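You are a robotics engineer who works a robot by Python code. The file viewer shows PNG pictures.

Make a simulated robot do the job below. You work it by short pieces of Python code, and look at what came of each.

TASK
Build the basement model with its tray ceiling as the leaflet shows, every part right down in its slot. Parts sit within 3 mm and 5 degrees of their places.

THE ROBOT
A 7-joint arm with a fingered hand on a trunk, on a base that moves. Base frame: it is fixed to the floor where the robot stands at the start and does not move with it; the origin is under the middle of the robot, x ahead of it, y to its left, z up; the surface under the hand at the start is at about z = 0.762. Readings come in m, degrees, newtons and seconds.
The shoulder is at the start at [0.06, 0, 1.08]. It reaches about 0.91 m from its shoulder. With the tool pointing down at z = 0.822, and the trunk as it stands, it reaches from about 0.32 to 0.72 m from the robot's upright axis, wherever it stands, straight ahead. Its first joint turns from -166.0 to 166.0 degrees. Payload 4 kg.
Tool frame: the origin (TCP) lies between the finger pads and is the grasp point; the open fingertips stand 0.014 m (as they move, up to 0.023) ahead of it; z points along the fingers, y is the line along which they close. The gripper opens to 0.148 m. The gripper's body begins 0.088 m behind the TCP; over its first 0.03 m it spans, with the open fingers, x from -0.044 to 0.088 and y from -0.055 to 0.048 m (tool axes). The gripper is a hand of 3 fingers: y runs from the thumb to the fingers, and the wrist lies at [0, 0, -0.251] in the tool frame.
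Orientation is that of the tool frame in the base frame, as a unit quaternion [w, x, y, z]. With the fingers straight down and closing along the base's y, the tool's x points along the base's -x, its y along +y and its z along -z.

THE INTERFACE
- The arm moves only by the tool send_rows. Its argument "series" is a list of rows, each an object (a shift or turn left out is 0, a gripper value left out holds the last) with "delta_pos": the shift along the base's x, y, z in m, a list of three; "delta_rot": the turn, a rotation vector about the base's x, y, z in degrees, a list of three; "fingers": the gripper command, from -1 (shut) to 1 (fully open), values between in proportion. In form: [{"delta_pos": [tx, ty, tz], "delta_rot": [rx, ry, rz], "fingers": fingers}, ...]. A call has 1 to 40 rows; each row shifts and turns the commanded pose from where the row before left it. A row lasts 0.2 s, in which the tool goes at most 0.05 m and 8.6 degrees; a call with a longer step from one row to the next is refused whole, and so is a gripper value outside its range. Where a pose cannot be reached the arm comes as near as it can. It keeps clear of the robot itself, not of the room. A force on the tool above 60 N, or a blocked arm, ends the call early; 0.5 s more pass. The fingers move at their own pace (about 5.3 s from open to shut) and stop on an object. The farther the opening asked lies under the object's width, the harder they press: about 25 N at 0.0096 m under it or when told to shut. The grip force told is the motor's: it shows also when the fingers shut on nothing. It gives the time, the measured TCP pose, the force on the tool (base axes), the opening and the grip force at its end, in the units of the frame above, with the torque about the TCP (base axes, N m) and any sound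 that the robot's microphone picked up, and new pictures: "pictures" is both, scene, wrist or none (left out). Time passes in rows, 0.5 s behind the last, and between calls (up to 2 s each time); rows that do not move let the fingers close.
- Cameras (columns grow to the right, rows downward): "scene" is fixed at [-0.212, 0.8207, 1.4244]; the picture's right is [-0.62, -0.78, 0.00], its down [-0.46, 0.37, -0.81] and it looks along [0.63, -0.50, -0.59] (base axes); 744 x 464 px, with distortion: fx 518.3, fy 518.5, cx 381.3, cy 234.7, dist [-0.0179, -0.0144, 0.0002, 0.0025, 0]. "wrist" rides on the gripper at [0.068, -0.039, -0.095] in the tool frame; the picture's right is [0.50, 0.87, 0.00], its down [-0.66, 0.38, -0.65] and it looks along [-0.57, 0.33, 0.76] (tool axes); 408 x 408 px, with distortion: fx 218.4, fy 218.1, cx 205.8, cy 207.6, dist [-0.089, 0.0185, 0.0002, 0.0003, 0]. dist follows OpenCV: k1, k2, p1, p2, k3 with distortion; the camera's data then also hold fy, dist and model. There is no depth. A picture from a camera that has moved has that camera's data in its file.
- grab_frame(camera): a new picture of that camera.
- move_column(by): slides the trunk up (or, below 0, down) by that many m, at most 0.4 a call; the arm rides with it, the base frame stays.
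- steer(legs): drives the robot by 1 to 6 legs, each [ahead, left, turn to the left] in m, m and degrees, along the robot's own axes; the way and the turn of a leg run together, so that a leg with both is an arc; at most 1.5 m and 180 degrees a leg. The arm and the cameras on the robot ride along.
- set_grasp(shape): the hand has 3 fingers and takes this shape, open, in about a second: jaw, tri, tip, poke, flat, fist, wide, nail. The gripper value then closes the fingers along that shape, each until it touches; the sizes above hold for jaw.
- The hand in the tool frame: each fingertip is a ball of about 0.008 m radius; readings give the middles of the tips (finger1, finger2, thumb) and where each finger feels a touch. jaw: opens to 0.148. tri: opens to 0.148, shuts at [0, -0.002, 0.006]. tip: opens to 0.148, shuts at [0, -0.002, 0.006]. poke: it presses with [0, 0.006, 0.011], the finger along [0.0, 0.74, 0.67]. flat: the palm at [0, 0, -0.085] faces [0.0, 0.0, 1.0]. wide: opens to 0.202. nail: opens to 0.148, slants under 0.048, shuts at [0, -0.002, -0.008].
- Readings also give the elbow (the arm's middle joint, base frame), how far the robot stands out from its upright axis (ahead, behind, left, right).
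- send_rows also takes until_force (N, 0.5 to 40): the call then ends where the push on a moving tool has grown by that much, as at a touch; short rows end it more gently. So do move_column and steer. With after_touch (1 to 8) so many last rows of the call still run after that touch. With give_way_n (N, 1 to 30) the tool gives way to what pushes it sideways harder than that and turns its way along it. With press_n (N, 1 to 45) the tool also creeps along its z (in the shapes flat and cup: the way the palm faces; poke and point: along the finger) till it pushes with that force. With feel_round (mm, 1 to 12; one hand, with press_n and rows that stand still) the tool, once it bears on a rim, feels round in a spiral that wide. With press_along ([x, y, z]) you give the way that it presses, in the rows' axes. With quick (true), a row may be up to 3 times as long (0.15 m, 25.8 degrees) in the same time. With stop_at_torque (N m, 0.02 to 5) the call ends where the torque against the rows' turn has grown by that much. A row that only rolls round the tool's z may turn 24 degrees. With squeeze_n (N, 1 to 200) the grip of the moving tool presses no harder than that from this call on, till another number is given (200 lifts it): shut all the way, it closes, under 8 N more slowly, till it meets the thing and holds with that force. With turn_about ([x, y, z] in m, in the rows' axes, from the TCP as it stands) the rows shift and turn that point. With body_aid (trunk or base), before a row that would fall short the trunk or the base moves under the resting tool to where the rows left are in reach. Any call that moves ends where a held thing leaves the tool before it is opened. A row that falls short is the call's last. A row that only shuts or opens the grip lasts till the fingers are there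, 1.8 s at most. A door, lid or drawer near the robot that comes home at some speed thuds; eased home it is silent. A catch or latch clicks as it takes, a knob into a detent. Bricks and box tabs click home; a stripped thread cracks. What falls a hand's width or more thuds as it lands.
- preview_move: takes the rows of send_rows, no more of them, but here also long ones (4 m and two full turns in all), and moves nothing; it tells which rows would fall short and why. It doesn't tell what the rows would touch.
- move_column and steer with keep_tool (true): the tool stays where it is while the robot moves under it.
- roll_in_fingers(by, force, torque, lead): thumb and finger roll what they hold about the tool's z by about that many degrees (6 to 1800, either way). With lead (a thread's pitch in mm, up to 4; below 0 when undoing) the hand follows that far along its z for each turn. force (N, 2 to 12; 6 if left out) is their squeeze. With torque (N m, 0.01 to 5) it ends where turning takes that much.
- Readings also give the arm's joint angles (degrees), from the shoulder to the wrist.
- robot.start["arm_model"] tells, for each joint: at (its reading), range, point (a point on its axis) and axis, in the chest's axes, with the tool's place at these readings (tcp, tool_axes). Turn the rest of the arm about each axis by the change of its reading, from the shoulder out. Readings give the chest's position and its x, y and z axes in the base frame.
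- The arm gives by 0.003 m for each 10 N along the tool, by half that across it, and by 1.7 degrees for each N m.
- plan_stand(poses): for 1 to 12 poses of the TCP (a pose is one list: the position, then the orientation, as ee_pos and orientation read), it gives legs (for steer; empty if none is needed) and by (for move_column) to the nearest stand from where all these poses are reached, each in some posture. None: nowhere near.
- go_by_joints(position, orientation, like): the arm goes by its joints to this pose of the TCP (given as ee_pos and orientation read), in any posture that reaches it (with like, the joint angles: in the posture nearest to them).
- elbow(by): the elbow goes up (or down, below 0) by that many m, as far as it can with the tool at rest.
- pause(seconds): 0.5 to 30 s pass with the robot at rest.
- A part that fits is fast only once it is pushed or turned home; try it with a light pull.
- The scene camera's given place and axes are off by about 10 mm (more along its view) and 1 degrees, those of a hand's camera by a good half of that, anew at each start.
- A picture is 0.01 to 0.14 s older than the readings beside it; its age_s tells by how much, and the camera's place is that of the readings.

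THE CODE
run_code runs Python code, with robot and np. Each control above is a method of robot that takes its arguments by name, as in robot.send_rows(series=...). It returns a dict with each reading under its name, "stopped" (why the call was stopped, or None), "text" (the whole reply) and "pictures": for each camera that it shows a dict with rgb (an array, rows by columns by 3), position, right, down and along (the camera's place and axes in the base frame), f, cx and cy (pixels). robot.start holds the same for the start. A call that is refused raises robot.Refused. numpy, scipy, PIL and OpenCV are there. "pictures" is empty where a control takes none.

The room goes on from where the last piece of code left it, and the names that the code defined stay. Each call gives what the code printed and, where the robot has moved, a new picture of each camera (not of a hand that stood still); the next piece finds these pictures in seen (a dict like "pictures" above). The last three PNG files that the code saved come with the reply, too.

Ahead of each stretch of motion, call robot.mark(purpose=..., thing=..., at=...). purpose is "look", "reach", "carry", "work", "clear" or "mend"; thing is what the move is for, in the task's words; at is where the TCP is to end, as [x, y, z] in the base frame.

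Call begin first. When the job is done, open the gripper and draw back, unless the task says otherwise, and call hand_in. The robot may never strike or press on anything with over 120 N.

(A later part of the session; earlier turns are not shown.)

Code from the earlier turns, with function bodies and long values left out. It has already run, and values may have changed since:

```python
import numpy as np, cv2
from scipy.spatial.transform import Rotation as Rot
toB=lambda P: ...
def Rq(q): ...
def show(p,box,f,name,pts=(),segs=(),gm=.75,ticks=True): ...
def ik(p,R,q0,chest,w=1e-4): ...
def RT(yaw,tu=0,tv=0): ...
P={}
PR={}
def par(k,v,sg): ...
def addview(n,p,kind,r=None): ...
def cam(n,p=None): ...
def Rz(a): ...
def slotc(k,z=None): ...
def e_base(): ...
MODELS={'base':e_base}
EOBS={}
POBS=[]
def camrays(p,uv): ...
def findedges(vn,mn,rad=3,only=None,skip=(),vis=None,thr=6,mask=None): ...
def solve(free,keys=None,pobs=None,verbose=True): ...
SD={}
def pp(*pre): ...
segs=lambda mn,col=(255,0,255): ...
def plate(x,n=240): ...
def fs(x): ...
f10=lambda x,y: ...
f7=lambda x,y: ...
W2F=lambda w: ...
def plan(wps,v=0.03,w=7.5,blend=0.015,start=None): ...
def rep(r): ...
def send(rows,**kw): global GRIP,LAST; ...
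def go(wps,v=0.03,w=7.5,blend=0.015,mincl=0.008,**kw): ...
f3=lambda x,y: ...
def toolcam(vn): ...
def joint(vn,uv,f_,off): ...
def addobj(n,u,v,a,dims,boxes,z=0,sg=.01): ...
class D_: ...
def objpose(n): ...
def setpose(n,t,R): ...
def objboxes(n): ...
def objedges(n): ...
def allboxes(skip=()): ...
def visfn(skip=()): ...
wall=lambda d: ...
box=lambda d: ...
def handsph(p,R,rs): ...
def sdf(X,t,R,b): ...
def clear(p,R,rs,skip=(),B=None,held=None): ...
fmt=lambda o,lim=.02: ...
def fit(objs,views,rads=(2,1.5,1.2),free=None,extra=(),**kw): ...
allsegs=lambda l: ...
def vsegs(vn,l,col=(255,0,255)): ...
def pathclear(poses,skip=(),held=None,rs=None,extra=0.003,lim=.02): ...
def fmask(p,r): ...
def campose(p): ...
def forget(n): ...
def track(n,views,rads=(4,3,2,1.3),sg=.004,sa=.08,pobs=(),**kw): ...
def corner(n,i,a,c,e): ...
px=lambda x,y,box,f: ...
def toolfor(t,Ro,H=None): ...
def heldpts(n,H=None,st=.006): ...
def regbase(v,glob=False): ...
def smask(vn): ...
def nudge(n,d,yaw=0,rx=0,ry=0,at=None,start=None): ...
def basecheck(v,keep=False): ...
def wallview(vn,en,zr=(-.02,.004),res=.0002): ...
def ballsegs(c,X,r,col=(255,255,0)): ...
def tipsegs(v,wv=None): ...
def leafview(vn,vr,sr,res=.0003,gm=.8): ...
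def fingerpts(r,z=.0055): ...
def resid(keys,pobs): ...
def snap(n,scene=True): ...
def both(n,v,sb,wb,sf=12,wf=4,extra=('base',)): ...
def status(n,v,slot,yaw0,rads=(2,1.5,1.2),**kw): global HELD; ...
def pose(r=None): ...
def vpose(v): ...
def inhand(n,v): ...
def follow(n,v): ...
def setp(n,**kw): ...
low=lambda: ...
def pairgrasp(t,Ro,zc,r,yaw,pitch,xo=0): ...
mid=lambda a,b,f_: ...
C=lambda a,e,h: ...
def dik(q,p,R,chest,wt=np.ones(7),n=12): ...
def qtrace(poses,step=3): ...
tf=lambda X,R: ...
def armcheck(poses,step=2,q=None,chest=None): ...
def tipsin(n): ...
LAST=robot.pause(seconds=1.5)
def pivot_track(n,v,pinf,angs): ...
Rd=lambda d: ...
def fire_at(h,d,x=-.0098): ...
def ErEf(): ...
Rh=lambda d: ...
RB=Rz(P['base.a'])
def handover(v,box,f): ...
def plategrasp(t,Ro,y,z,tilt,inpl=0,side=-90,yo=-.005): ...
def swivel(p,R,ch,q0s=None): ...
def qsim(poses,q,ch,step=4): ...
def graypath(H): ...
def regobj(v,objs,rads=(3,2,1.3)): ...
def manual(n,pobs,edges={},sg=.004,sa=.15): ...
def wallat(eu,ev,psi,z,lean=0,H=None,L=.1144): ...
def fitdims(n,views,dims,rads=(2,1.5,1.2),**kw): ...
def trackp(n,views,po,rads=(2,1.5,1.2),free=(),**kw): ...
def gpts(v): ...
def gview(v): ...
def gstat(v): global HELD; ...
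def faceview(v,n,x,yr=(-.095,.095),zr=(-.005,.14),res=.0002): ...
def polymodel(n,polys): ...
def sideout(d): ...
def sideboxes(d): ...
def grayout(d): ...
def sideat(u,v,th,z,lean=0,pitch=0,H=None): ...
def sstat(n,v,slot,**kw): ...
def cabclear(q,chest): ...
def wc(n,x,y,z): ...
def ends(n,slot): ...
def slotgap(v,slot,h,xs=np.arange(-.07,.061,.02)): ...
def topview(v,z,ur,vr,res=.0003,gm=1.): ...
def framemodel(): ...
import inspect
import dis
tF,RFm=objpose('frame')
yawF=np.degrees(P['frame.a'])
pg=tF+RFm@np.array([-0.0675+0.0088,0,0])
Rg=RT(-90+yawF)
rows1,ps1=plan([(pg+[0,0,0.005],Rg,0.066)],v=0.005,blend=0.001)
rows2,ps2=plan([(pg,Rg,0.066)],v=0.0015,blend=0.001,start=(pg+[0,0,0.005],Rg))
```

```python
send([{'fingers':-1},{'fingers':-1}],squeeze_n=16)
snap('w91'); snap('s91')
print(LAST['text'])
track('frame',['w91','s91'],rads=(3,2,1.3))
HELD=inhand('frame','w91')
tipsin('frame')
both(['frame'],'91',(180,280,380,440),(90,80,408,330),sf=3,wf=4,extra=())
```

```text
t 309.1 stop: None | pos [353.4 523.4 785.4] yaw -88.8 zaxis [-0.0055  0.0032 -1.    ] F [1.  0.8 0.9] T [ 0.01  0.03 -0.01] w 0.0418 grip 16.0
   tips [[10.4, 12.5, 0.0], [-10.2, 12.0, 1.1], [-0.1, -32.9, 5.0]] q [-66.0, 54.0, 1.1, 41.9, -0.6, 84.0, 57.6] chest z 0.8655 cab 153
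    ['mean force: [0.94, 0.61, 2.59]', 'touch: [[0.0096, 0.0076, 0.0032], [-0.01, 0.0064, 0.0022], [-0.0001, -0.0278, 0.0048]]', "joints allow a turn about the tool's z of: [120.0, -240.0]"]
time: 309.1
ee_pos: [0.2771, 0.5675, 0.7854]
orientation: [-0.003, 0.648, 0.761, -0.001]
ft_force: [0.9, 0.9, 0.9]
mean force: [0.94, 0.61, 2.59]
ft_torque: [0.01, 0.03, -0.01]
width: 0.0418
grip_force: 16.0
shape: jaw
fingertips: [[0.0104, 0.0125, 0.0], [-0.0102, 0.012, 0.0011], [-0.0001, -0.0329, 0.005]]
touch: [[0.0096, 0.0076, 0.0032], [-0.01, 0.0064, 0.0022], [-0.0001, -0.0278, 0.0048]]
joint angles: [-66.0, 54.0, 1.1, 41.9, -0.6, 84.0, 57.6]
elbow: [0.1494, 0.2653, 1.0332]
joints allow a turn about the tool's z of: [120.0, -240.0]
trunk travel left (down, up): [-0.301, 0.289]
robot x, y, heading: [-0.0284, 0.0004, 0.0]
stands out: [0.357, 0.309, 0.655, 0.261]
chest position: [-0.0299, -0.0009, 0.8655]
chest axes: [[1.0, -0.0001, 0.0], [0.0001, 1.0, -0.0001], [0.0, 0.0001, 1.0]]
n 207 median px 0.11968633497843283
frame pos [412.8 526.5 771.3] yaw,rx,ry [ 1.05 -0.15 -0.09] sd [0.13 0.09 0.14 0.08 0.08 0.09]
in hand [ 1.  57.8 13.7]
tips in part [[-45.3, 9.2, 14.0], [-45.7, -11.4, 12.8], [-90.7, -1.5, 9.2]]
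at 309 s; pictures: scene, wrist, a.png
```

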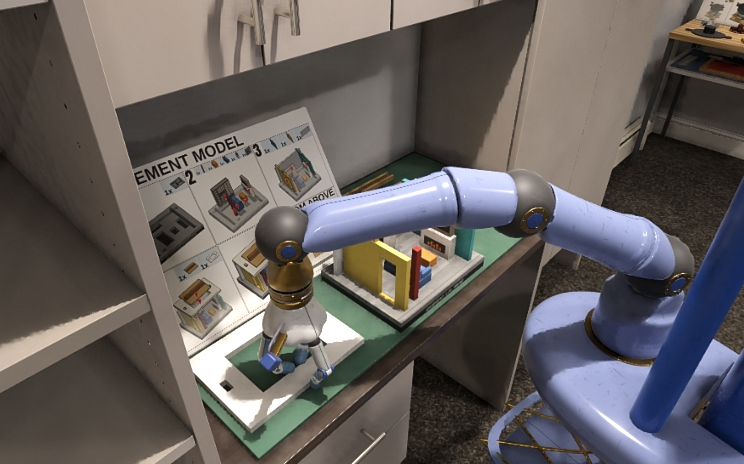

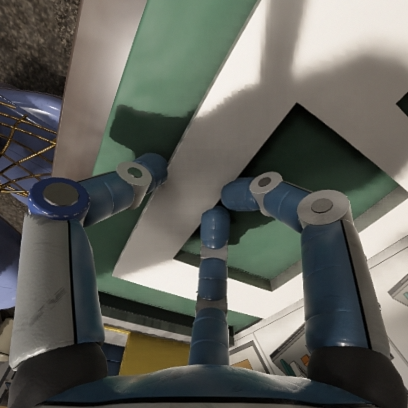

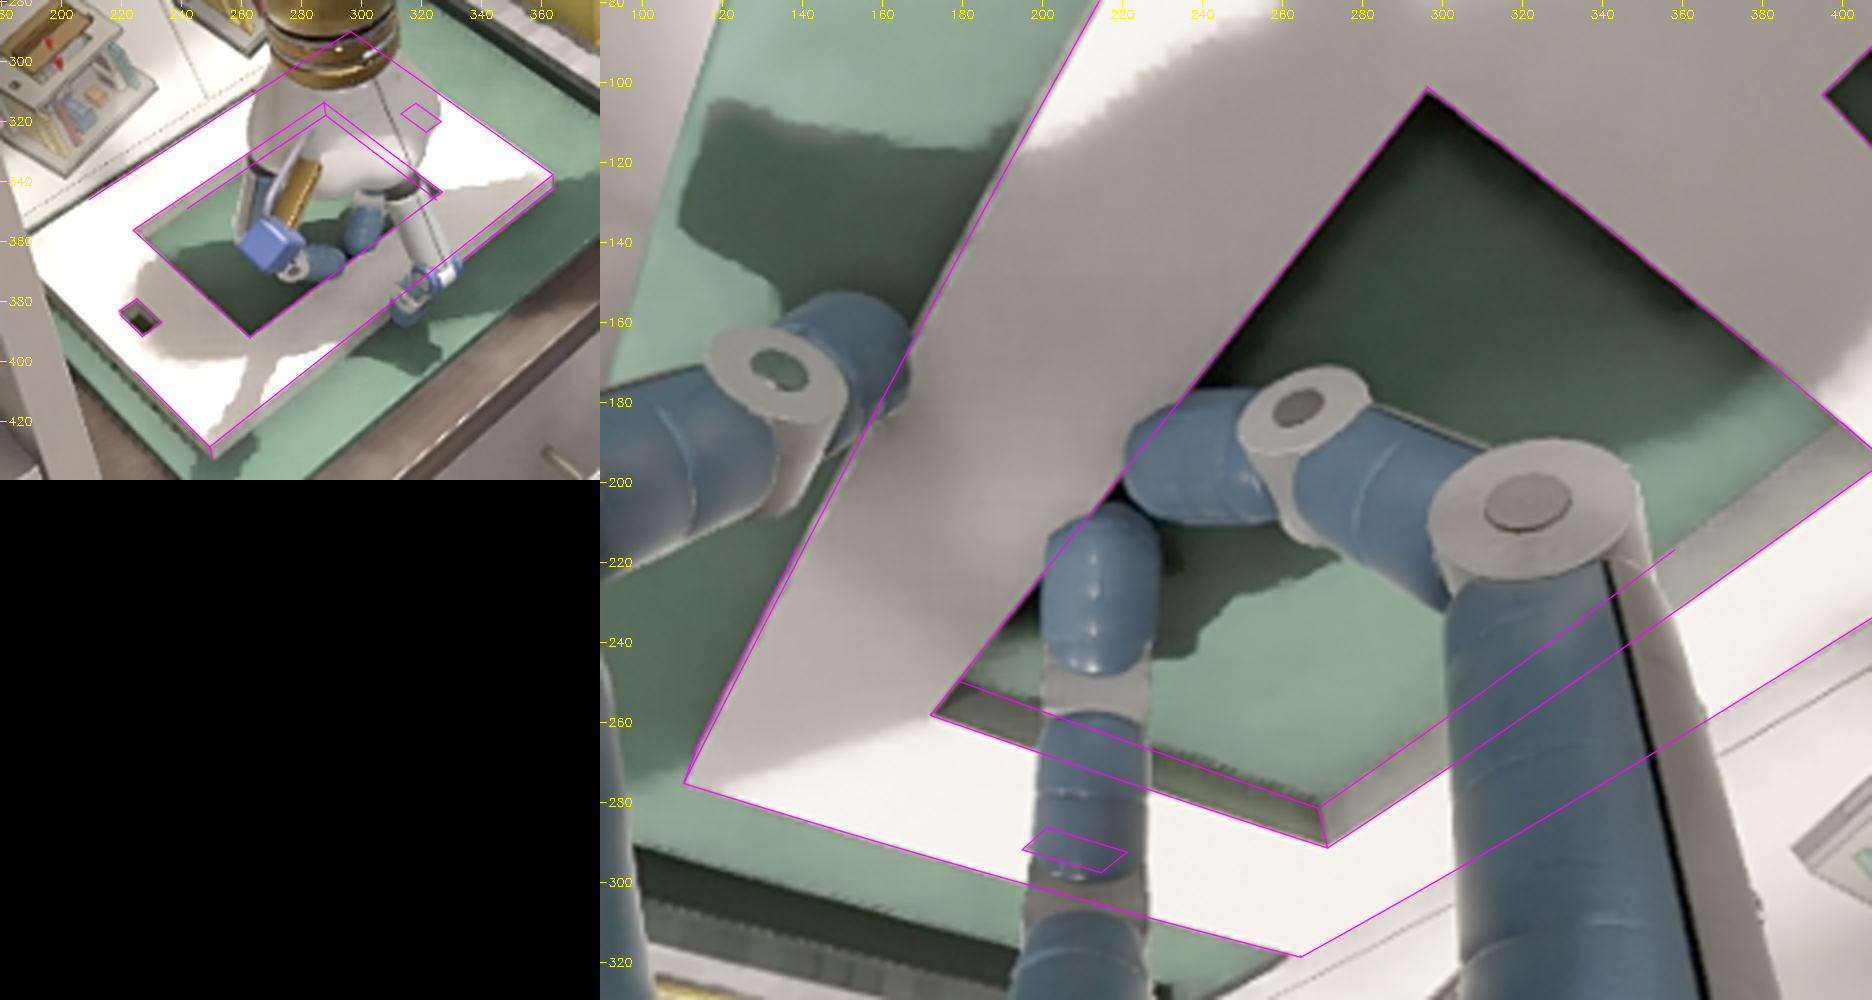

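```python
P['frame.z']=0.0;P['frame.rx']=0.0;P['frame.ry']=0.0
tF,RFm=objpose('frame'); yawF=np.degrees(P['frame.a'])
th=np.radians(58); r1=0.0375
cF=np.array([-0.0418-r1*np.cos(th),-0.0569-r1*np.sin(th),0])
pg=tF+RFm@cF; pg[2]=0.7855
yawG=58+yawF-150
# lean 1.5 deg towards finger 1 (it then stands lowest)
d1=np.array([np.cos(th+P['frame.a']),np.sin(th+P['frame.a']),0])
Rg=Rot.from_rotvec(np.cross([0,0,1],d1)*np.radians(1.5)).as_matrix()@RT(yawG)
tips=np.array([[.046*np.cos(np.radians(a)),.046*np.sin(np.radians(a)),.006] for a in (30,150,270)])
print(pg,yawG, np.round((RFm.T@((pg+tips@Rg.T)-tF).T).T*1000,1))
robot.mark(purpose='mend',thing='ceiling frame',at=toB(pg).tolist())
send([{'fingers':W2F(0.068)}])
print(LAST.get('touch'))
```

```text
[0.3527 0.4367 0.7855] -90.95081248255913 [[ -37.4  -49.8    6.8]
 [ -40.2 -129.4    8.6]
 [-107.7  -87.2    8.6]]
t 310.4 stop: None | pos [353.5 523.8 786.4] yaw -88.8 zaxis [-0.0013  0.0015 -1.    ] F [0.3 0.6 3.3] T [ 0.01 -0.09 -0.01] w 0.0726 grip 0.1
   tips [[40.9, 22.4, 7.0], [-39.5, 20.9, 6.4], [-0.6, -42.2, 5.6]] q [-66.1, 54.0, 1.0, 42.0, -0.7, 84.0, 57.6] chest z 0.8655 cab 154
    ['mean force: [0.12, 0.02, 2.26]', 'touch: [[0.039, 0.0267, 0.0154], [-0.0399, 0.0233, 0.015], -]', "joints allow a turn about the tool's z of: [120.0, -240.0]"]
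[[0.039, 0.0267, 0.0154], [-0.0399, 0.0233, 0.015], None]
at 310 s; pictures: scene, wrist
```

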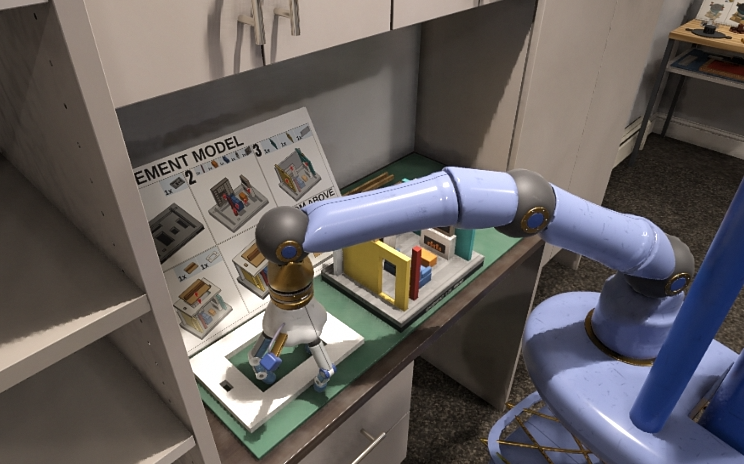

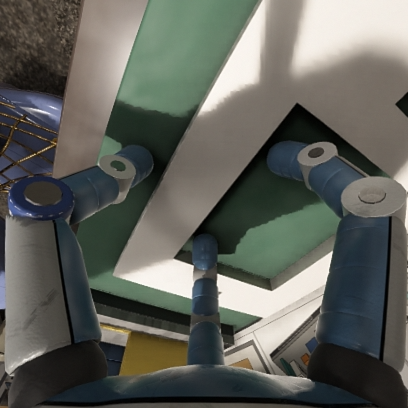

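```python
snap('w92'); snap('s92')
track('frame',['w92','s92'],rads=(2,1.3))
P['frame.z']=0.0;P['frame.rx']=0.0;P['frame.ry']=0.0
tF,RFm=objpose('frame')
pg=tF+RFm@cF; pg[2]=0.7855
p,R=pose()
wps=[(p+[0,-0.003,0.022],R,0.072),(pg+[0,0.002,0.024],Rg,0.076),(pg+[0,0,0.016],Rg,0.076)]
rows,poses=plan(wps,v=0.022,w=8,blend=0.006)
qtrace(poses,2)
for i,ps in enumerate(poses): print(i,np.round(ps[0],4),fmt(clear(ps[0],ps[1],[ps[2]/2+.008]*3),0.04))
print(fmt(clear(pg,Rg,[.046]*3),0.05))
```

```text
n 225 median px 0.1803363632214552
frame pos [412.3 526.2 771.7] yaw,rx,ry [ 0.94 -0.36 -0.18] sd [0.12 0.1  0.16 0.07 0.09 0.09]
1 [-66.  53.   1.  40.  -1.  87.  57.] 0.0 elbow [0.18 0.24 1.04] wrist [0.35 0.52 1.06] cab 135
3 [-64.  46.   1.  53.  -1.  82.  57.] 0.0 elbow [0.18 0.22 1.07] wrist [0.35 0.49 1.06] cab 132
5 [-63.  39.   0.  64.  -0.  77.  56.] 0.0 elbow [0.17 0.19 1.1 ] wrist [0.36 0.46 1.06] cab 131
7 [-62.  37.   0.  70.  -0.  75.  55.] 0.0 elbow [0.17 0.18 1.11] wrist [0.36 0.44 1.05] cab 137
0 [0.3544 0.5232 0.7934] frame:f1 5.4 room:f2 7.3
1 [0.3543 0.5196 0.8055] frame:f1 13.7 room:f2 19.5
2 [0.3539 0.5045 0.8086] frame:f2 13.1 room:f1 22.4
3 [0.3534 0.4868 0.8088] frame:f2 12.7 room:f1 22.4
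4 [0.3529 0.4691 0.8091] frame:f2 13.1 room:f1 22.3
5 [0.3524 0.4515 0.8093] frame:f2 13.5 room:f1 22.3
6 [0.3521 0.4396 0.8065] frame:f1 13.0 room:f1 19.4 plate:f2 35.5
7 [0.3521 0.4365 0.8015] frame:f1 9.0 room:f1 14.3 plate:f2 30.4
room:f1 -1.7 frame:f1 3.4 plate:f2 24.6 yel:f2 42.0
at 310 s; pictures: none, as the robot has not moved
```

```python
robot.mark(purpose='reach',thing='ceiling frame',at=toB(pg).tolist())
go(wps,v=0.022,w=8,blend=0.006)
p,R=pose(); print(p)
pe=pg.copy(); pe[2]=0.7845
rows,poses=plan([(pe+[0,0,0.011],Rg,0.076),(pe,Rg,0.076)],v=0.003,blend=0.002)
send(rows,until_force=6)
print(pose())
snap('w93'); snap('s93'); tipsin('frame')
```

```text
rows 8 cabinet mm [146 131 131 132] min 131 ik err 0.0 q [-62.  37.   0.  70.  -0.  75.  55.]
t 312.4 stop: None | pos [349.8 437.2 799.7] yaw -91.0 zaxis [-0.0198 -0.0169 -0.9997] F [ 0.7 -0.2  0.2] T [-0.   -0.02  0.  ] w 0.0749 grip 0.1
   tips [[38.7, 23.8, 5.9], [-38.6, 22.9, 6.1], [0.3, -45.4, 6.2]] q [-61.5, 37.0, 0.6, 70.3, 0.0, 74.1, 54.9] chest z 0.8655 cab 138
    ["joints allow a turn about the tool's z of: [130.0, -250.0]"]
[0.3505 0.4375 0.7995]
t 314.4 stop: None | pos [352.3 435.1 785.7] yaw -90.9 zaxis [-0.0115 -0.0204 -0.9997] F [-0.9 -1.2  3.4] T [ 0.17 -0.08  0.04] w 0.0748 grip 0.1
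   tips [[39.0, 22.7, 5.6], [-38.6, 22.9, 6.1], [0.3, -45.4, 6.2]] q [-61.6, 37.4, 0.5, 72.0, -0.4, 71.7, 54.9] chest z 0.8655 cab 148
    ['touch: [[0.0389, 0.0223, 0.0141], -, -]', "joints allow a turn about the tool's z of: [130.0, -250.0]"]
(array([0.3532, 0.4361, 0.7861]), array([[ 0.0139,  0.9999, -0.0091],
       [ 0.9997, -0.0141, -0.0213],
       [-0.0214, -0.0088, -0.9997]]))
tips in part [[-36.7, -51.0, 7.9], [-38.8, -128.5, 9.1], [-105.9, -87.6, 8.8]]
at 314 s; pictures: scene, wrist
```

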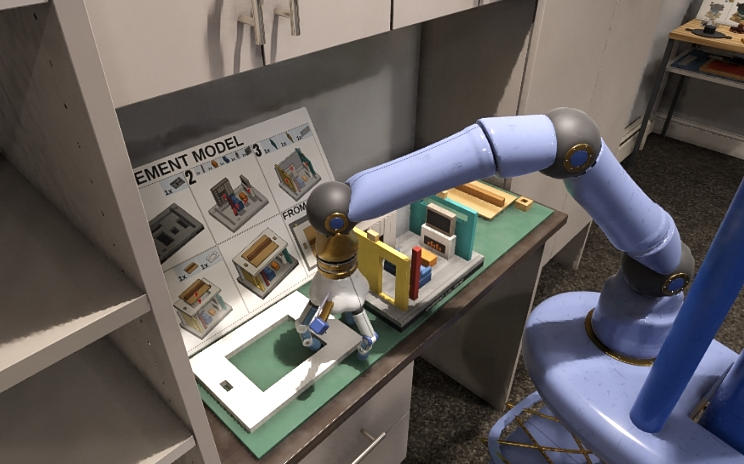

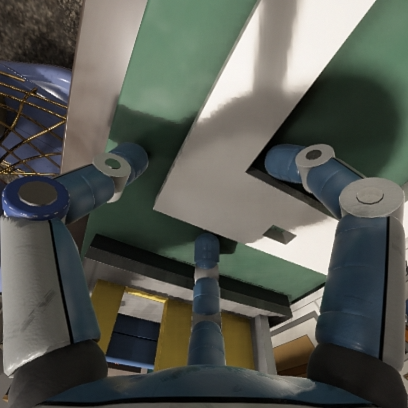

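```python
send([{'fingers':-1},{'fingers':-1}],squeeze_n=14)
snap('w94'); snap('s94')
track('frame',['w94','s94'],rads=(4,3,2,1.3))
HELD=inhand('frame','w94')
tipsin('frame')
both(['frame'],'94',(180,280,390,440),(90,80,408,330),sf=3,wf=4,extra=())
```

```text
t 316.2 stop: None | pos [352.7 435.4 785.3] yaw -90.9 zaxis [-0.0087 -0.0206 -0.9997] F [ 1.3 -0.1  2.5] T [ 0.13 -0.16  0.  ] w 0.0511 grip 13.9
   tips [[33.7, 19.3, 5.5], [-27.0, 13.5, 5.1], [0.0, -26.3, 4.0]] q [-61.6, 37.5, 0.4, 72.1, -0.5, 71.6, 55.0] chest z 0.8655 cab 149
    ['mean force: [0.73, 0.93, 3.76]', 'touch: [[0.03, 0.0195, 0.0083], [-0.0209, 0.014, 0.0052], [-0.0009, -0.0216, 0.0047]]', "joints allow a turn about the tool's z of: [130.0, -250.0]"]
n 182 median px 0.16451649566120416
frame pos [412.7 532.1 775.6] yaw,rx,ry [2.28 1.37 0.46] sd [0.23 0.21 0.33 0.12 0.12 0.12]
in hand [96.7 57.7  7.7]
tips in part [[-41.7, -60.7, 4.9], [-50.8, -120.9, 8.0], [-89.1, -91.8, 7.8]]
at 316 s; pictures: scene, wrist, a.png
```

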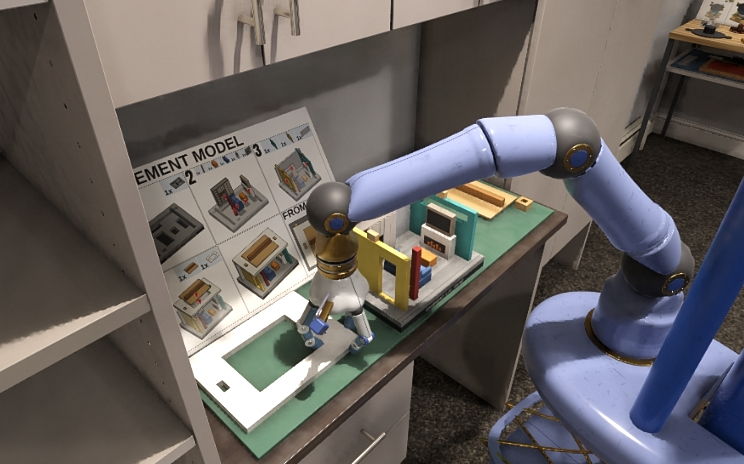

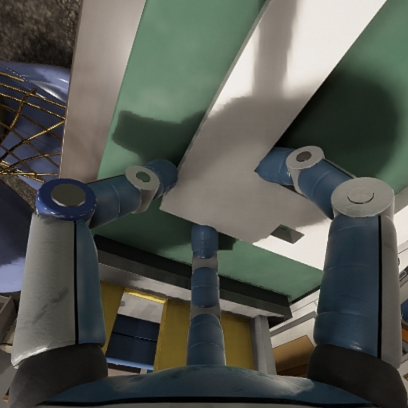

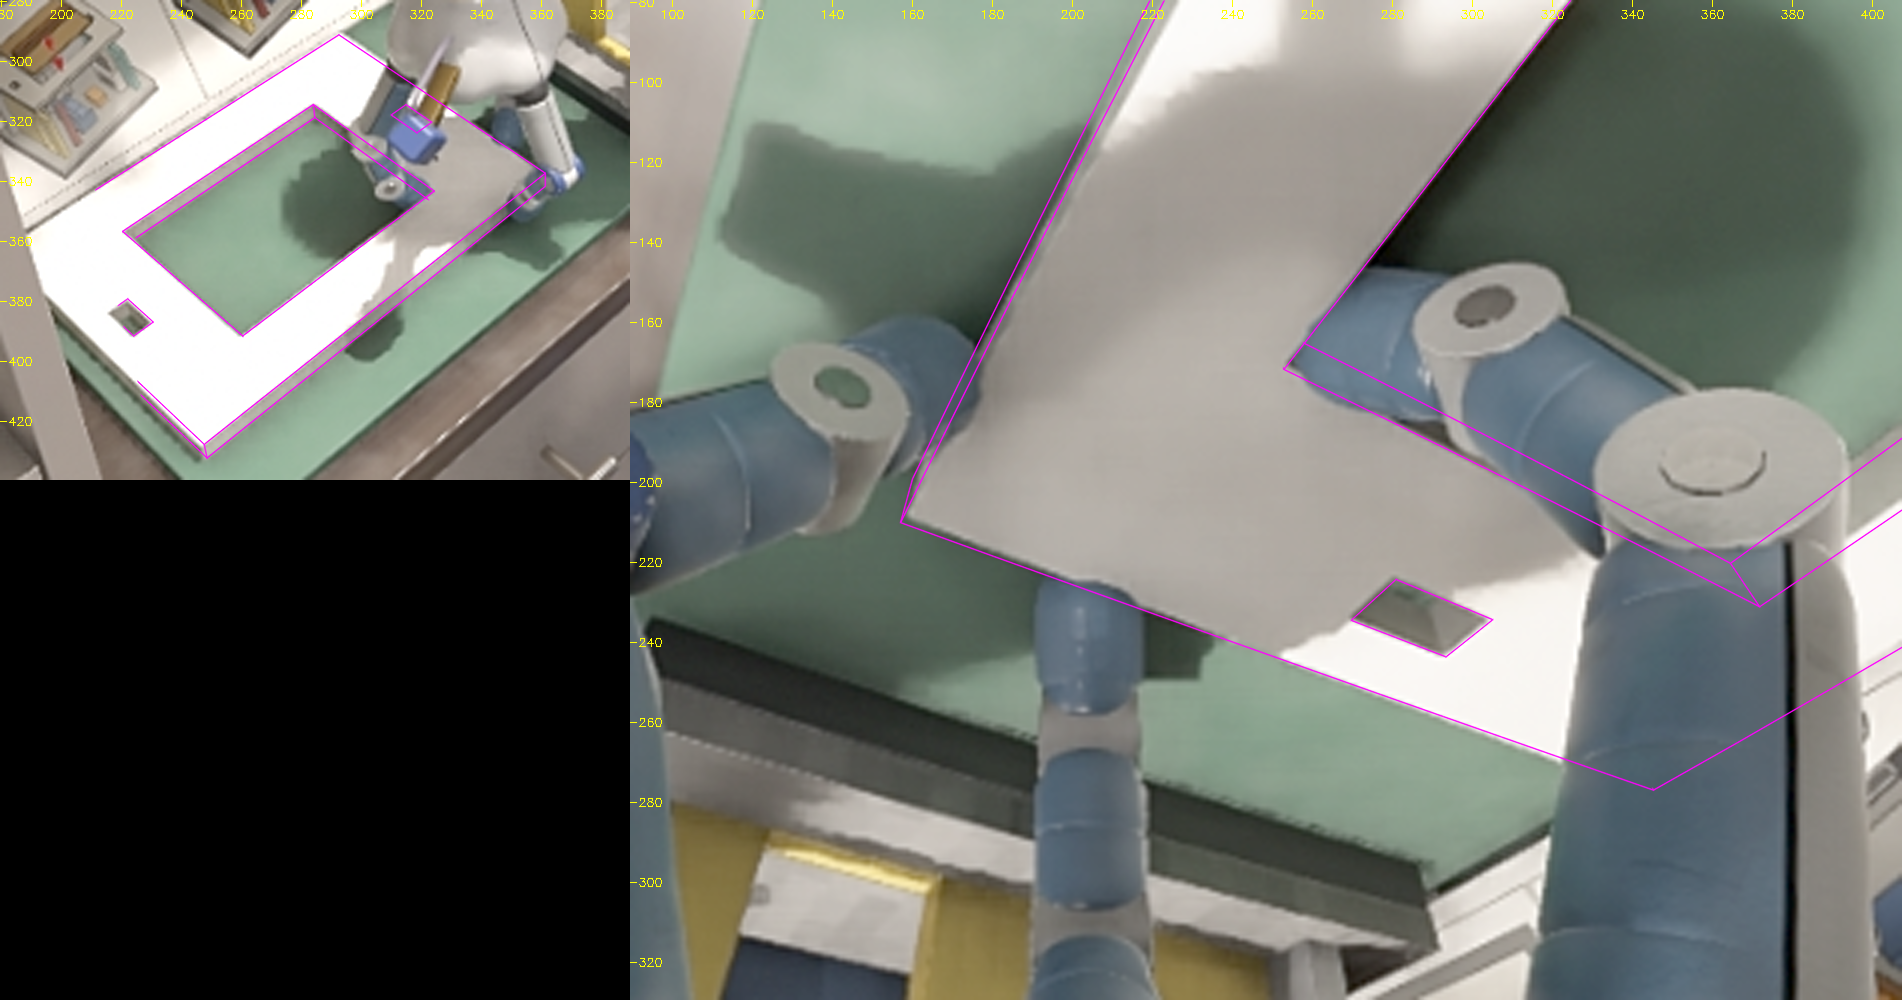

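```python
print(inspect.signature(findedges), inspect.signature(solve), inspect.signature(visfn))
E=MODELS['frame']() if callable(MODELS['frame']) else MODELS['frame']
print(type(E)); print(list(E.keys()) if isinstance(E,dict) else E[:3])
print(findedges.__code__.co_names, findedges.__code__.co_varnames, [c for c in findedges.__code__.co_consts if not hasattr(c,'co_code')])
print(EOBS[0][:3] if isinstance(EOBS,list) else list(EOBS.keys()))
```

```text
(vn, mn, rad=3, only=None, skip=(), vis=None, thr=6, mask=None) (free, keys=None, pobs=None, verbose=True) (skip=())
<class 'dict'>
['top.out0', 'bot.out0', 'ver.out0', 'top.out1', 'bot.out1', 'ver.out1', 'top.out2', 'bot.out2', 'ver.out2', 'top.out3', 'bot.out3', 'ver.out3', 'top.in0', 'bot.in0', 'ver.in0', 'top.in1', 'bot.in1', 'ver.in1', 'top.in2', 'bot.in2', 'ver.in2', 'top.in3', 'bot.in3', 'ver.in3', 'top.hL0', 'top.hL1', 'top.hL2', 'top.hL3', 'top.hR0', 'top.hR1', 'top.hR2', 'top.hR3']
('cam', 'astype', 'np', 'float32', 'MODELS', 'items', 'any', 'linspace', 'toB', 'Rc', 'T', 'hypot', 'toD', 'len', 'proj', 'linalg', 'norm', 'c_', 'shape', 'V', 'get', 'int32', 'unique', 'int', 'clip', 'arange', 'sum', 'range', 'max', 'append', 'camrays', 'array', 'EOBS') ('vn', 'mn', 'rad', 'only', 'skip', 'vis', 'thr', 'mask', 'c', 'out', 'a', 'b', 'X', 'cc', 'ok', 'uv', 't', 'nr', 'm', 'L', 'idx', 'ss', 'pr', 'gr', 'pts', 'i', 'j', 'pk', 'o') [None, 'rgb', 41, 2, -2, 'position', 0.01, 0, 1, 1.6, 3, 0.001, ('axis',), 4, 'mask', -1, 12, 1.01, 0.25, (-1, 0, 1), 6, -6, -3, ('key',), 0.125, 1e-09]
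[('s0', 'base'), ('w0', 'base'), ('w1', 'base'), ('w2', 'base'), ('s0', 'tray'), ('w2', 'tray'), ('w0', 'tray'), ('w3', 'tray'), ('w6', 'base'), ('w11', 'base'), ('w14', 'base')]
at 316 s; pictures: none, as the robot has not moved
```

```python
for k,v_ in E.items():
    if k.startswith('top.'): print(k,np.round(np.array(v_)*1000).tolist())
show(cam('w94'),(140,100,330,270),8,'a.png',gm=1.0)
```

```text
top.out0 [[332.0, 413.0, 784.0], [323.0, 643.0, 789.0]]
top.out1 [[323.0, 643.0, 789.0], [493.0, 650.0, 788.0]]
top.out2 [[493.0, 650.0, 788.0], [502.0, 420.0, 782.0]]
top.out3 [[502.0, 420.0, 782.0], [332.0, 413.0, 784.0]]
top.in0 [[366.0, 465.0, 785.0], [360.0, 595.0, 788.0]]
top.in1 [[360.0, 595.0, 788.0], [460.0, 599.0, 787.0]]
top.in2 [[460.0, 599.0, 787.0], [465.0, 469.0, 784.0]]
top.in3 [[465.0, 469.0, 784.0], [366.0, 465.0, 785.0]]
top.hL0 [[399.0, 621.0, 788.0], [398.0, 632.0, 788.0]]
top.hL1 [[398.0, 632.0, 788.0], [419.0, 633.0, 788.0]]
top.hL2 [[419.0, 633.0, 788.0], [420.0, 621.0, 788.0]]
top.hL3 [[420.0, 621.0, 788.0], [399.0, 621.0, 788.0]]
top.hR0 [[406.0, 431.0, 784.0], [406.0, 442.0, 784.0]]
top.hR1 [[406.0, 442.0, 784.0], [427.0, 443.0, 784.0]]
top.hR2 [[427.0, 443.0, 784.0], [427.0, 432.0, 783.0]]
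top.hR3 [[427.0, 432.0, 783.0], [406.0, 431.0, 784.0]]
at 316 s; pictures: a.png
```

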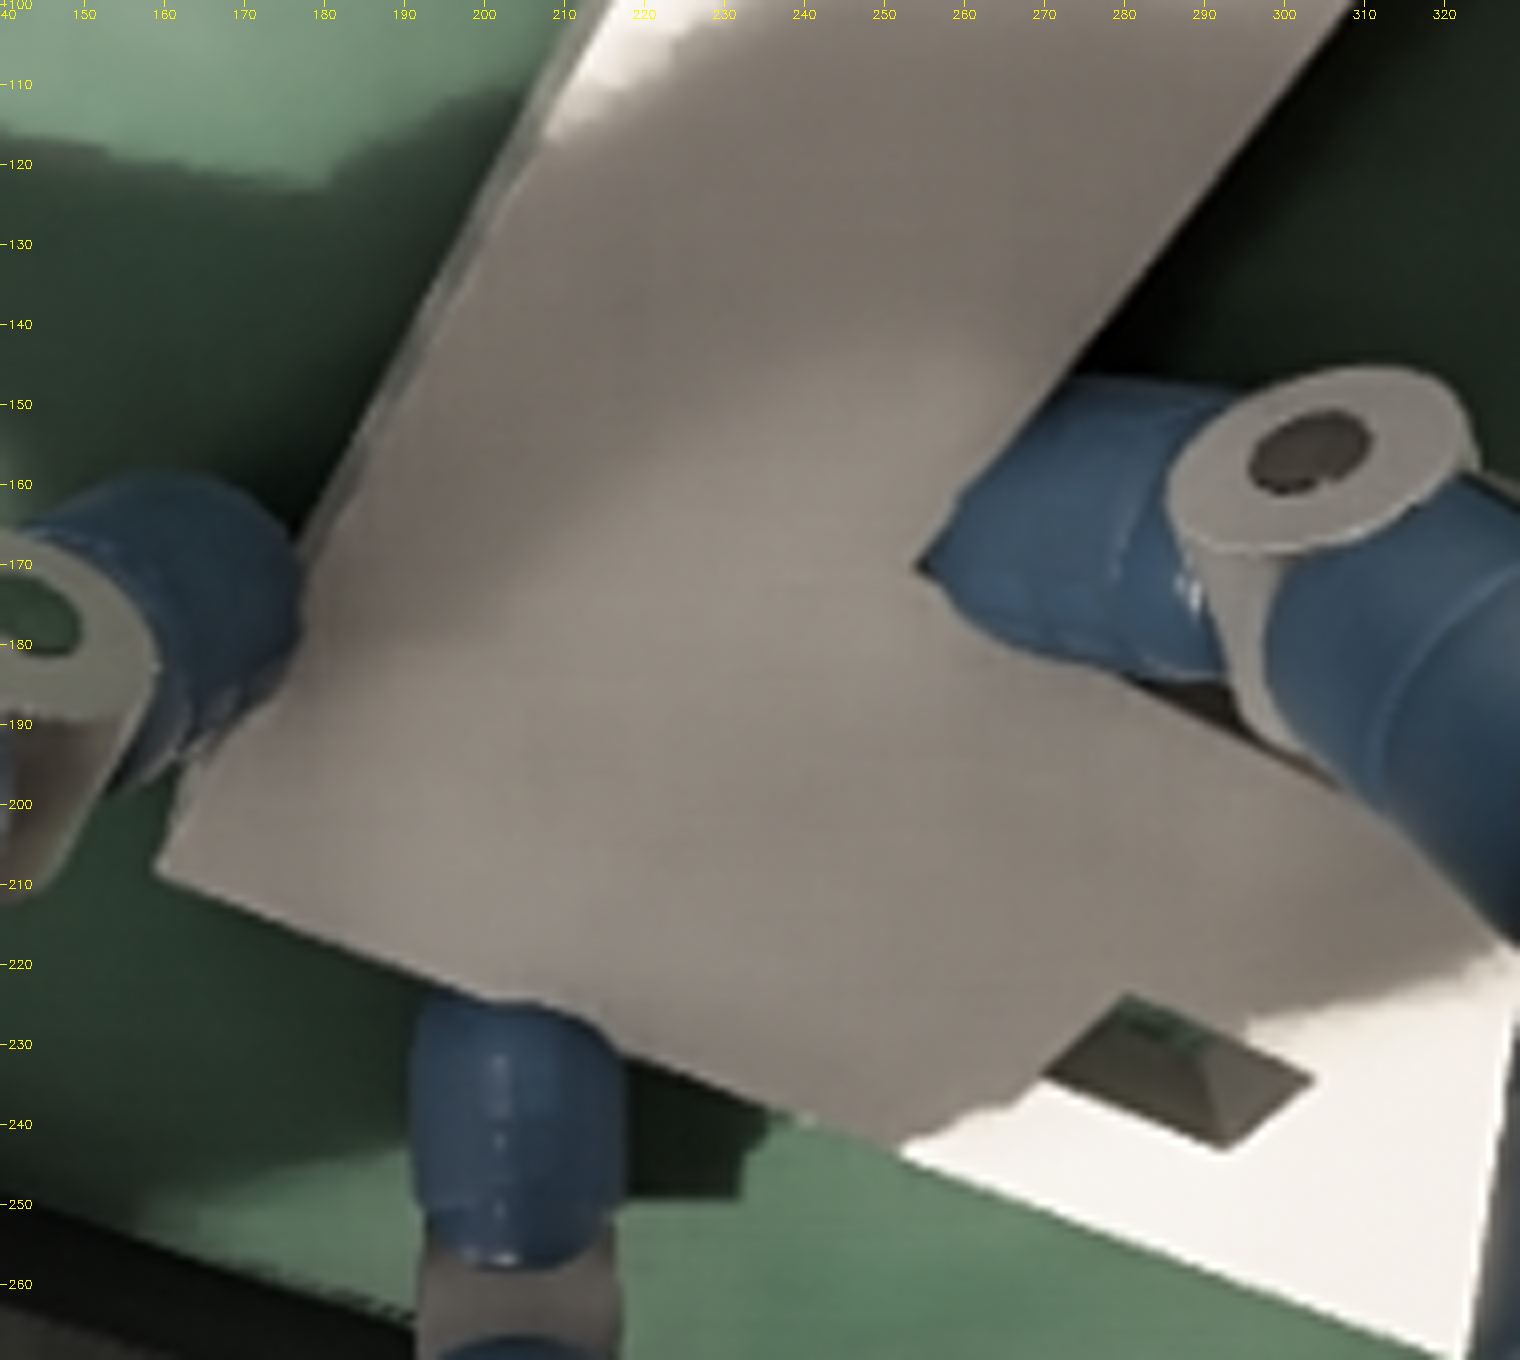

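```python
print(POBS[0])
def fpt(e,i): return lambda: np.array(MODELS['frame']()[e][i])
def trackF(NN,po=(),rads=(2,1.5,1.2),wskip=('top.out0','bot.out0','ver.'),sskip=('ver.',),free=(),n='frame',usew=True,uses=True):
    forget(n)
    ks=[n+'.'+k for k in ('u','v','z','a','rx','ry')]
    for k in ks: PR[k]=(P[k],0.004 if k[-1] in 'uvz' else 0.08)
    for r in rads:
        keys=[]
        vf=visfn()
        if usew: findedges('w'+NN,n,rad=r,skip=wskip,vis=vf); keys.append(('w'+NN,n))
        if uses: findedges('s'+NN,n,rad=min(r,2),skip=sskip,vis=vf); keys.append(('s'+NN,n))
        solve(ks+list(free),keys=keys,pobs=list(po),verbose=(r==rads[-1]))
    for k in keys: print(k,{e:len(v_) for e,v_ in EOBS[k].items()} if isinstance(EOBS[k],dict) else len(EOBS[k]))
    print(n,'pos',np.round(objpose(n)[0]*1000,1),'yaw,rx,ry',np.round(np.degrees([P[k] for k in ks[3:]]),2),'sd',np.round([SD[k]*(1000 if i<3 else 57.3) for i,k in enumerate(ks)],2))
po=[('w94',fpt('top.out0',0),(158.8,208.5),0.3),('w94',fpt('top.in0',0),(253.8,170.2),0.3)]
trackF('94',po)
HELD=inhand('frame','w94'); tipsin('frame')
both(['frame'],'94',(180,280,390,440),(120,40,408,290),sf=3,wf=4,extra=())
```

```text
('s1', <function <lambda> at 0x7f85206a8180>, array([465.7171, 274.833 ]), 0.5)
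n 157 median px 0.15294912074449638
('w94', 'frame') 7
('s94', 'frame') 17
frame pos [414.3 531.5 773.4] yaw,rx,ry [1.52 0.5  0.12] sd [0.38 0.29 0.51 0.1  0.14 0.11]
in hand [96.2 59.3  9.8]
tips in part [[-42.5, -60.7, 6.3], [-50.8, -121.1, 8.6], [-89.4, -92.4, 9.1]]
at 316 s; pictures: a.png
```

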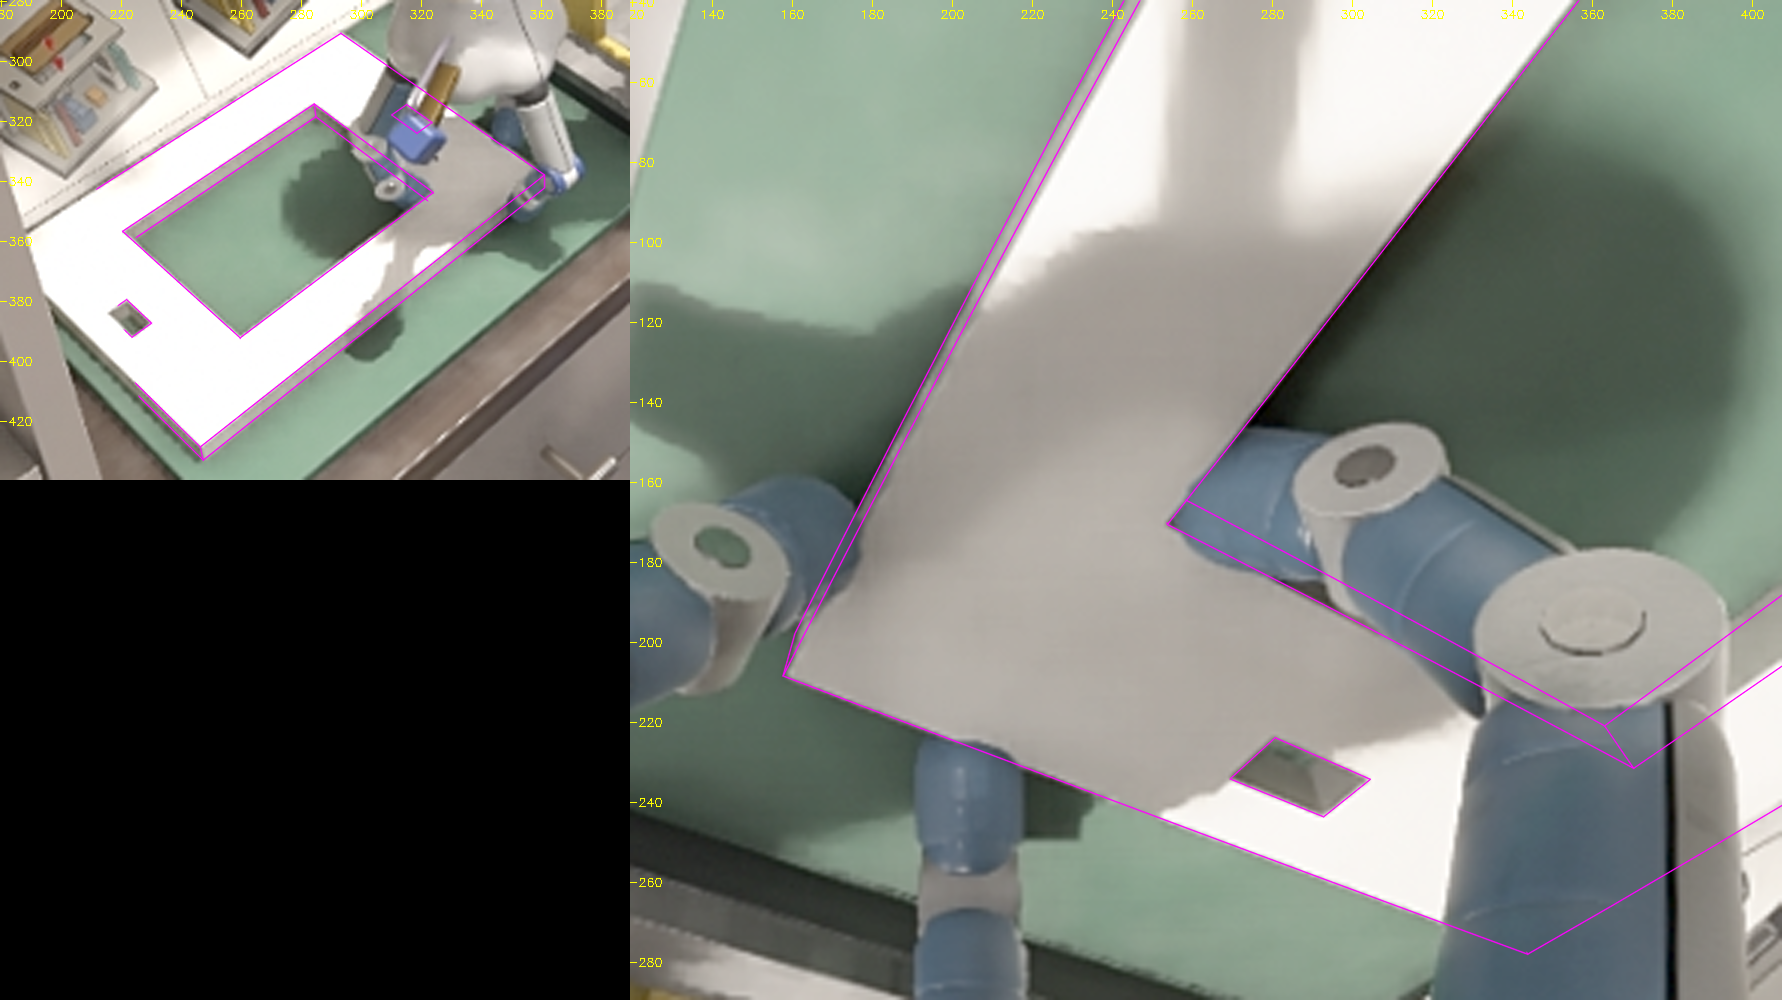

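```python
p,R=pose()
tT=np.array([0.396,0.2287,0.9045])
pT,RTg=toolfor(tT,RB)
robot.mark(purpose='carry',thing='ceiling frame',at=toB(pT).tolist())
go([(p+[-0.004,0,0.04],R)],v=0.01)
snap('w95'); snap('s95'); follow('frame','w95')
trackF('95',rads=(4,3,2,1.3))
HELD=inhand('frame','w95'); tipsin('frame')
both(['frame'],'95',(170,260,390,440),(120,40,408,290),sf=3,wf=4,extra=())
```

```text
rows 7 cabinet mm [146 137 125 117] min 118 ik err 0.0 q [-62.  36.   0.  67.  -1.  78.  55.]
t 318.0 stop: None | pos [349.4 434.4 823.2] yaw -90.9 zaxis [-0.0163 -0.0271 -0.9995] F [-0.6 -0.  -1.8] T [-0.14  0.13  0.01] w 0.0499 grip 14.2
   tips [[34.9, 18.1, 5.9], [-25.9, 14.2, 5.3], [0.0, -26.3, 4.0]] q [-61.8, 36.0, 0.6, 67.7, -0.5, 78.1, 55.3] chest z 0.8655 cab 118
    ['touch: [[0.0313, 0.0172, 0.0057], [-0.0203, 0.0151, 0.005], [-0.0002, -0.0208, 0.0046]]', "joints allow a turn about the tool's z of: [130.0, -250.0]"]
n 135 median px 0.3521361351343073
('w95', 'frame') 6
('s95', 'frame') 15
frame pos [406.5 535.5 812. ] yaw,rx,ry [ 2.45 -0.26  0.91] sd [0.5  0.37 0.68 0.13 0.15 0.17]
in hand [101.2  54.7   8.2]
tips in part [[-40.4, -64.0, 3.7], [-47.8, -124.4, 5.7], [-86.8, -96.1, 6.4]]
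at 318 s; pictures: scene, wrist, a.png
```

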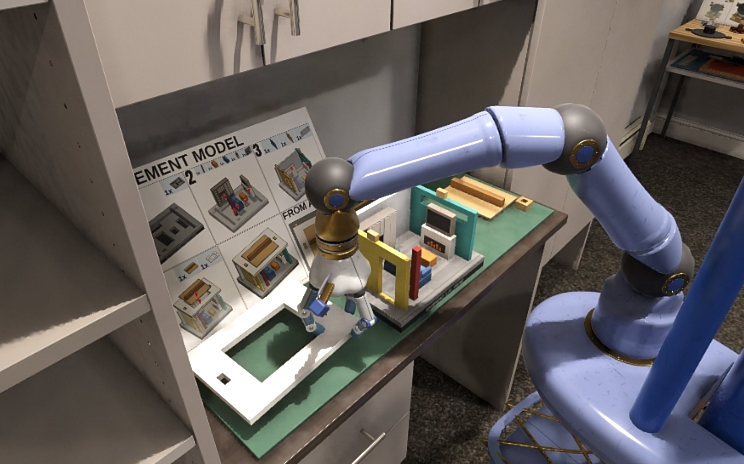

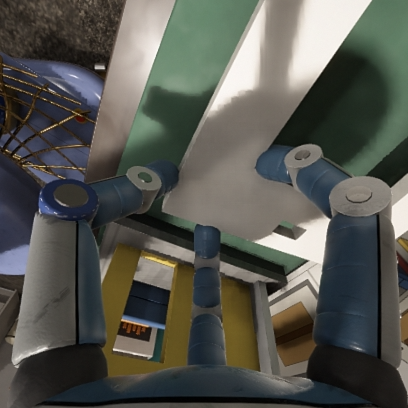

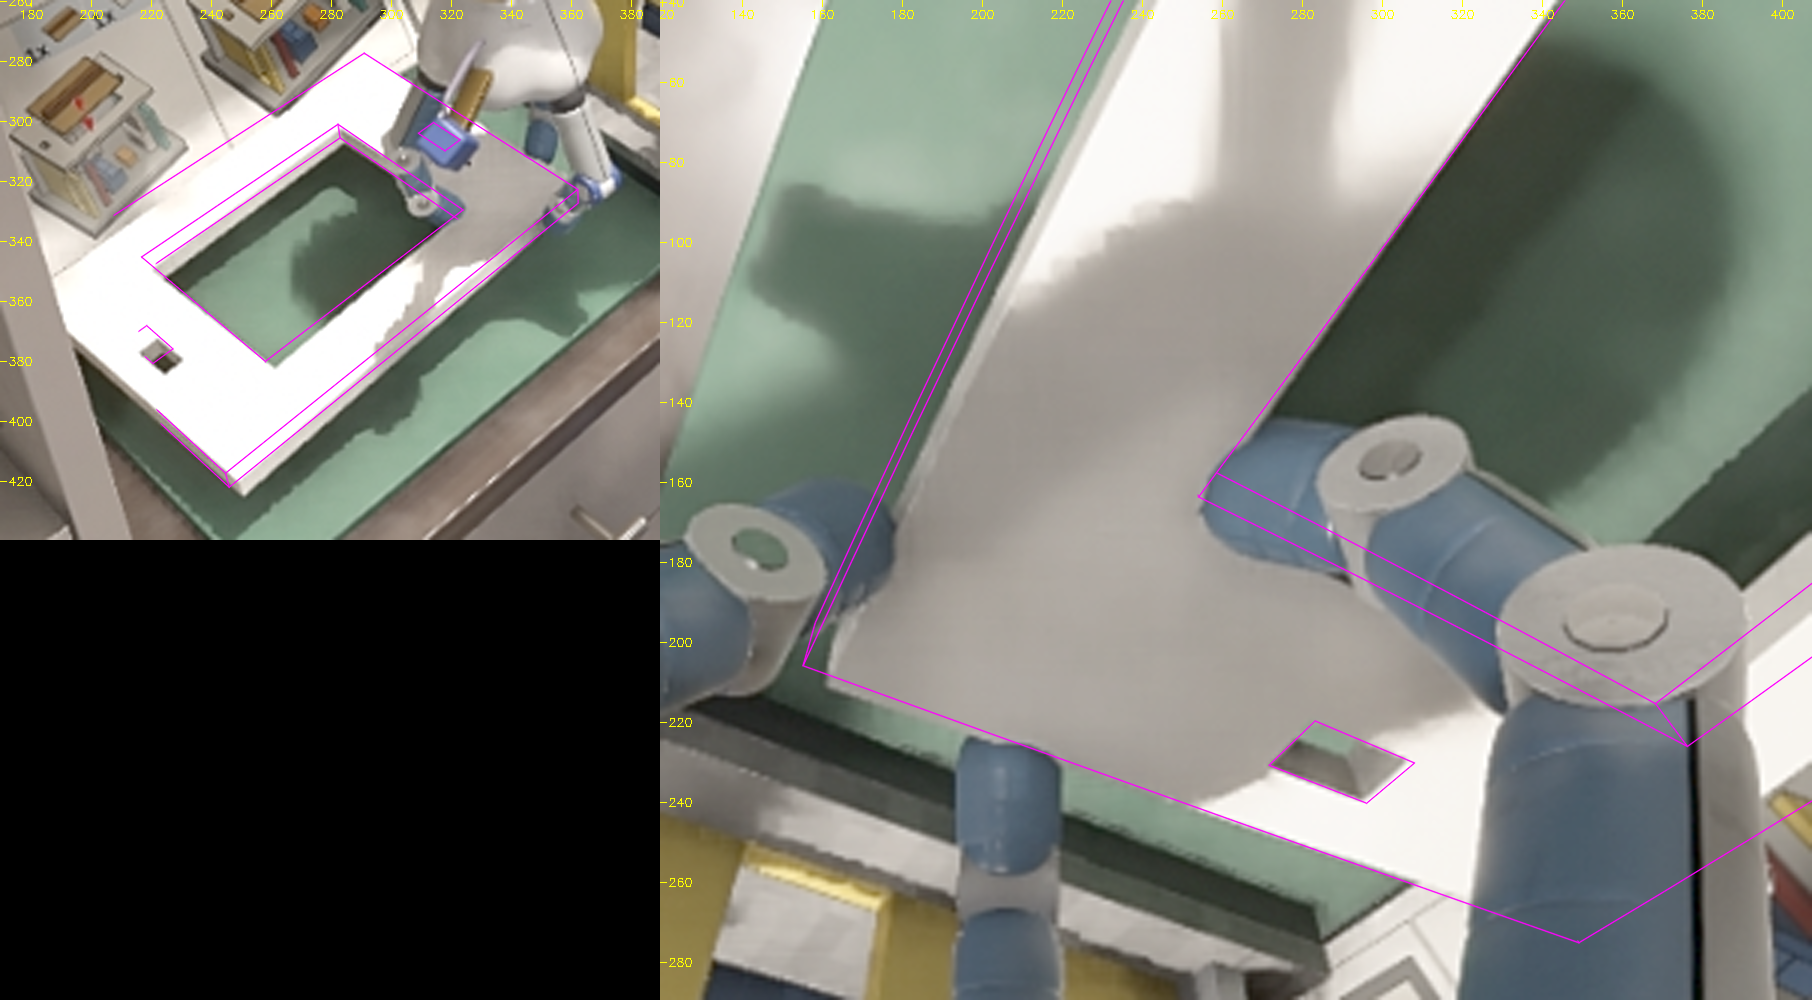

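```python
def fmid(e1,e2): return lambda: (np.array(MODELS['frame']()[e1][0])+np.array(MODELS['frame']()[e2][0]))/2
po=[('w95',fpt('top.out0',0),(161,210.5),0.4),('w95',fpt('top.in0',0),(254.3,167.5),0.4),('w95',fmid('top.hR0','top.hR2'),(289,230),0.7),
    ('s95',fpt('top.in0',1),(261,381.5),0.6),('s95',fpt('top.out0',1),(250.5,420.5),0.8),('s95',fmid('top.hL0','top.hL2'),(223.3,378.5),0.5)]
manual('frame',po,sg=0.02)
trackF('95',po[:2],rads=(2,1.5,1.2),wskip=('top.out0','ver.'))
HELD=inhand('frame','w95'); tipsin('frame')
both(['frame'],'95',(170,260,390,440),(120,40,408,290),sf=3,wf=4,extra=())
```

```text
n 12 median px 0.13413541267000895
frame [409.1 531.4 802.6] [ 3.46 -2.73  1.74]
n 178 median px 0.24605244677091848
('w95', 'frame') 9
('s95', 'frame') 16
frame pos [409.7 530.3 801.1] yaw,rx,ry [ 3.08 -3.29  2.01] sd [0.21 0.19 0.3  0.1  0.11 0.11]
in hand [96.3 58.2 19.2]
tips in part [[-44.5, -58.9, 10.7], [-52.6, -119.2, 9.3], [-91.2, -90.6, 10.8]]
at 318 s; pictures: a.png
```

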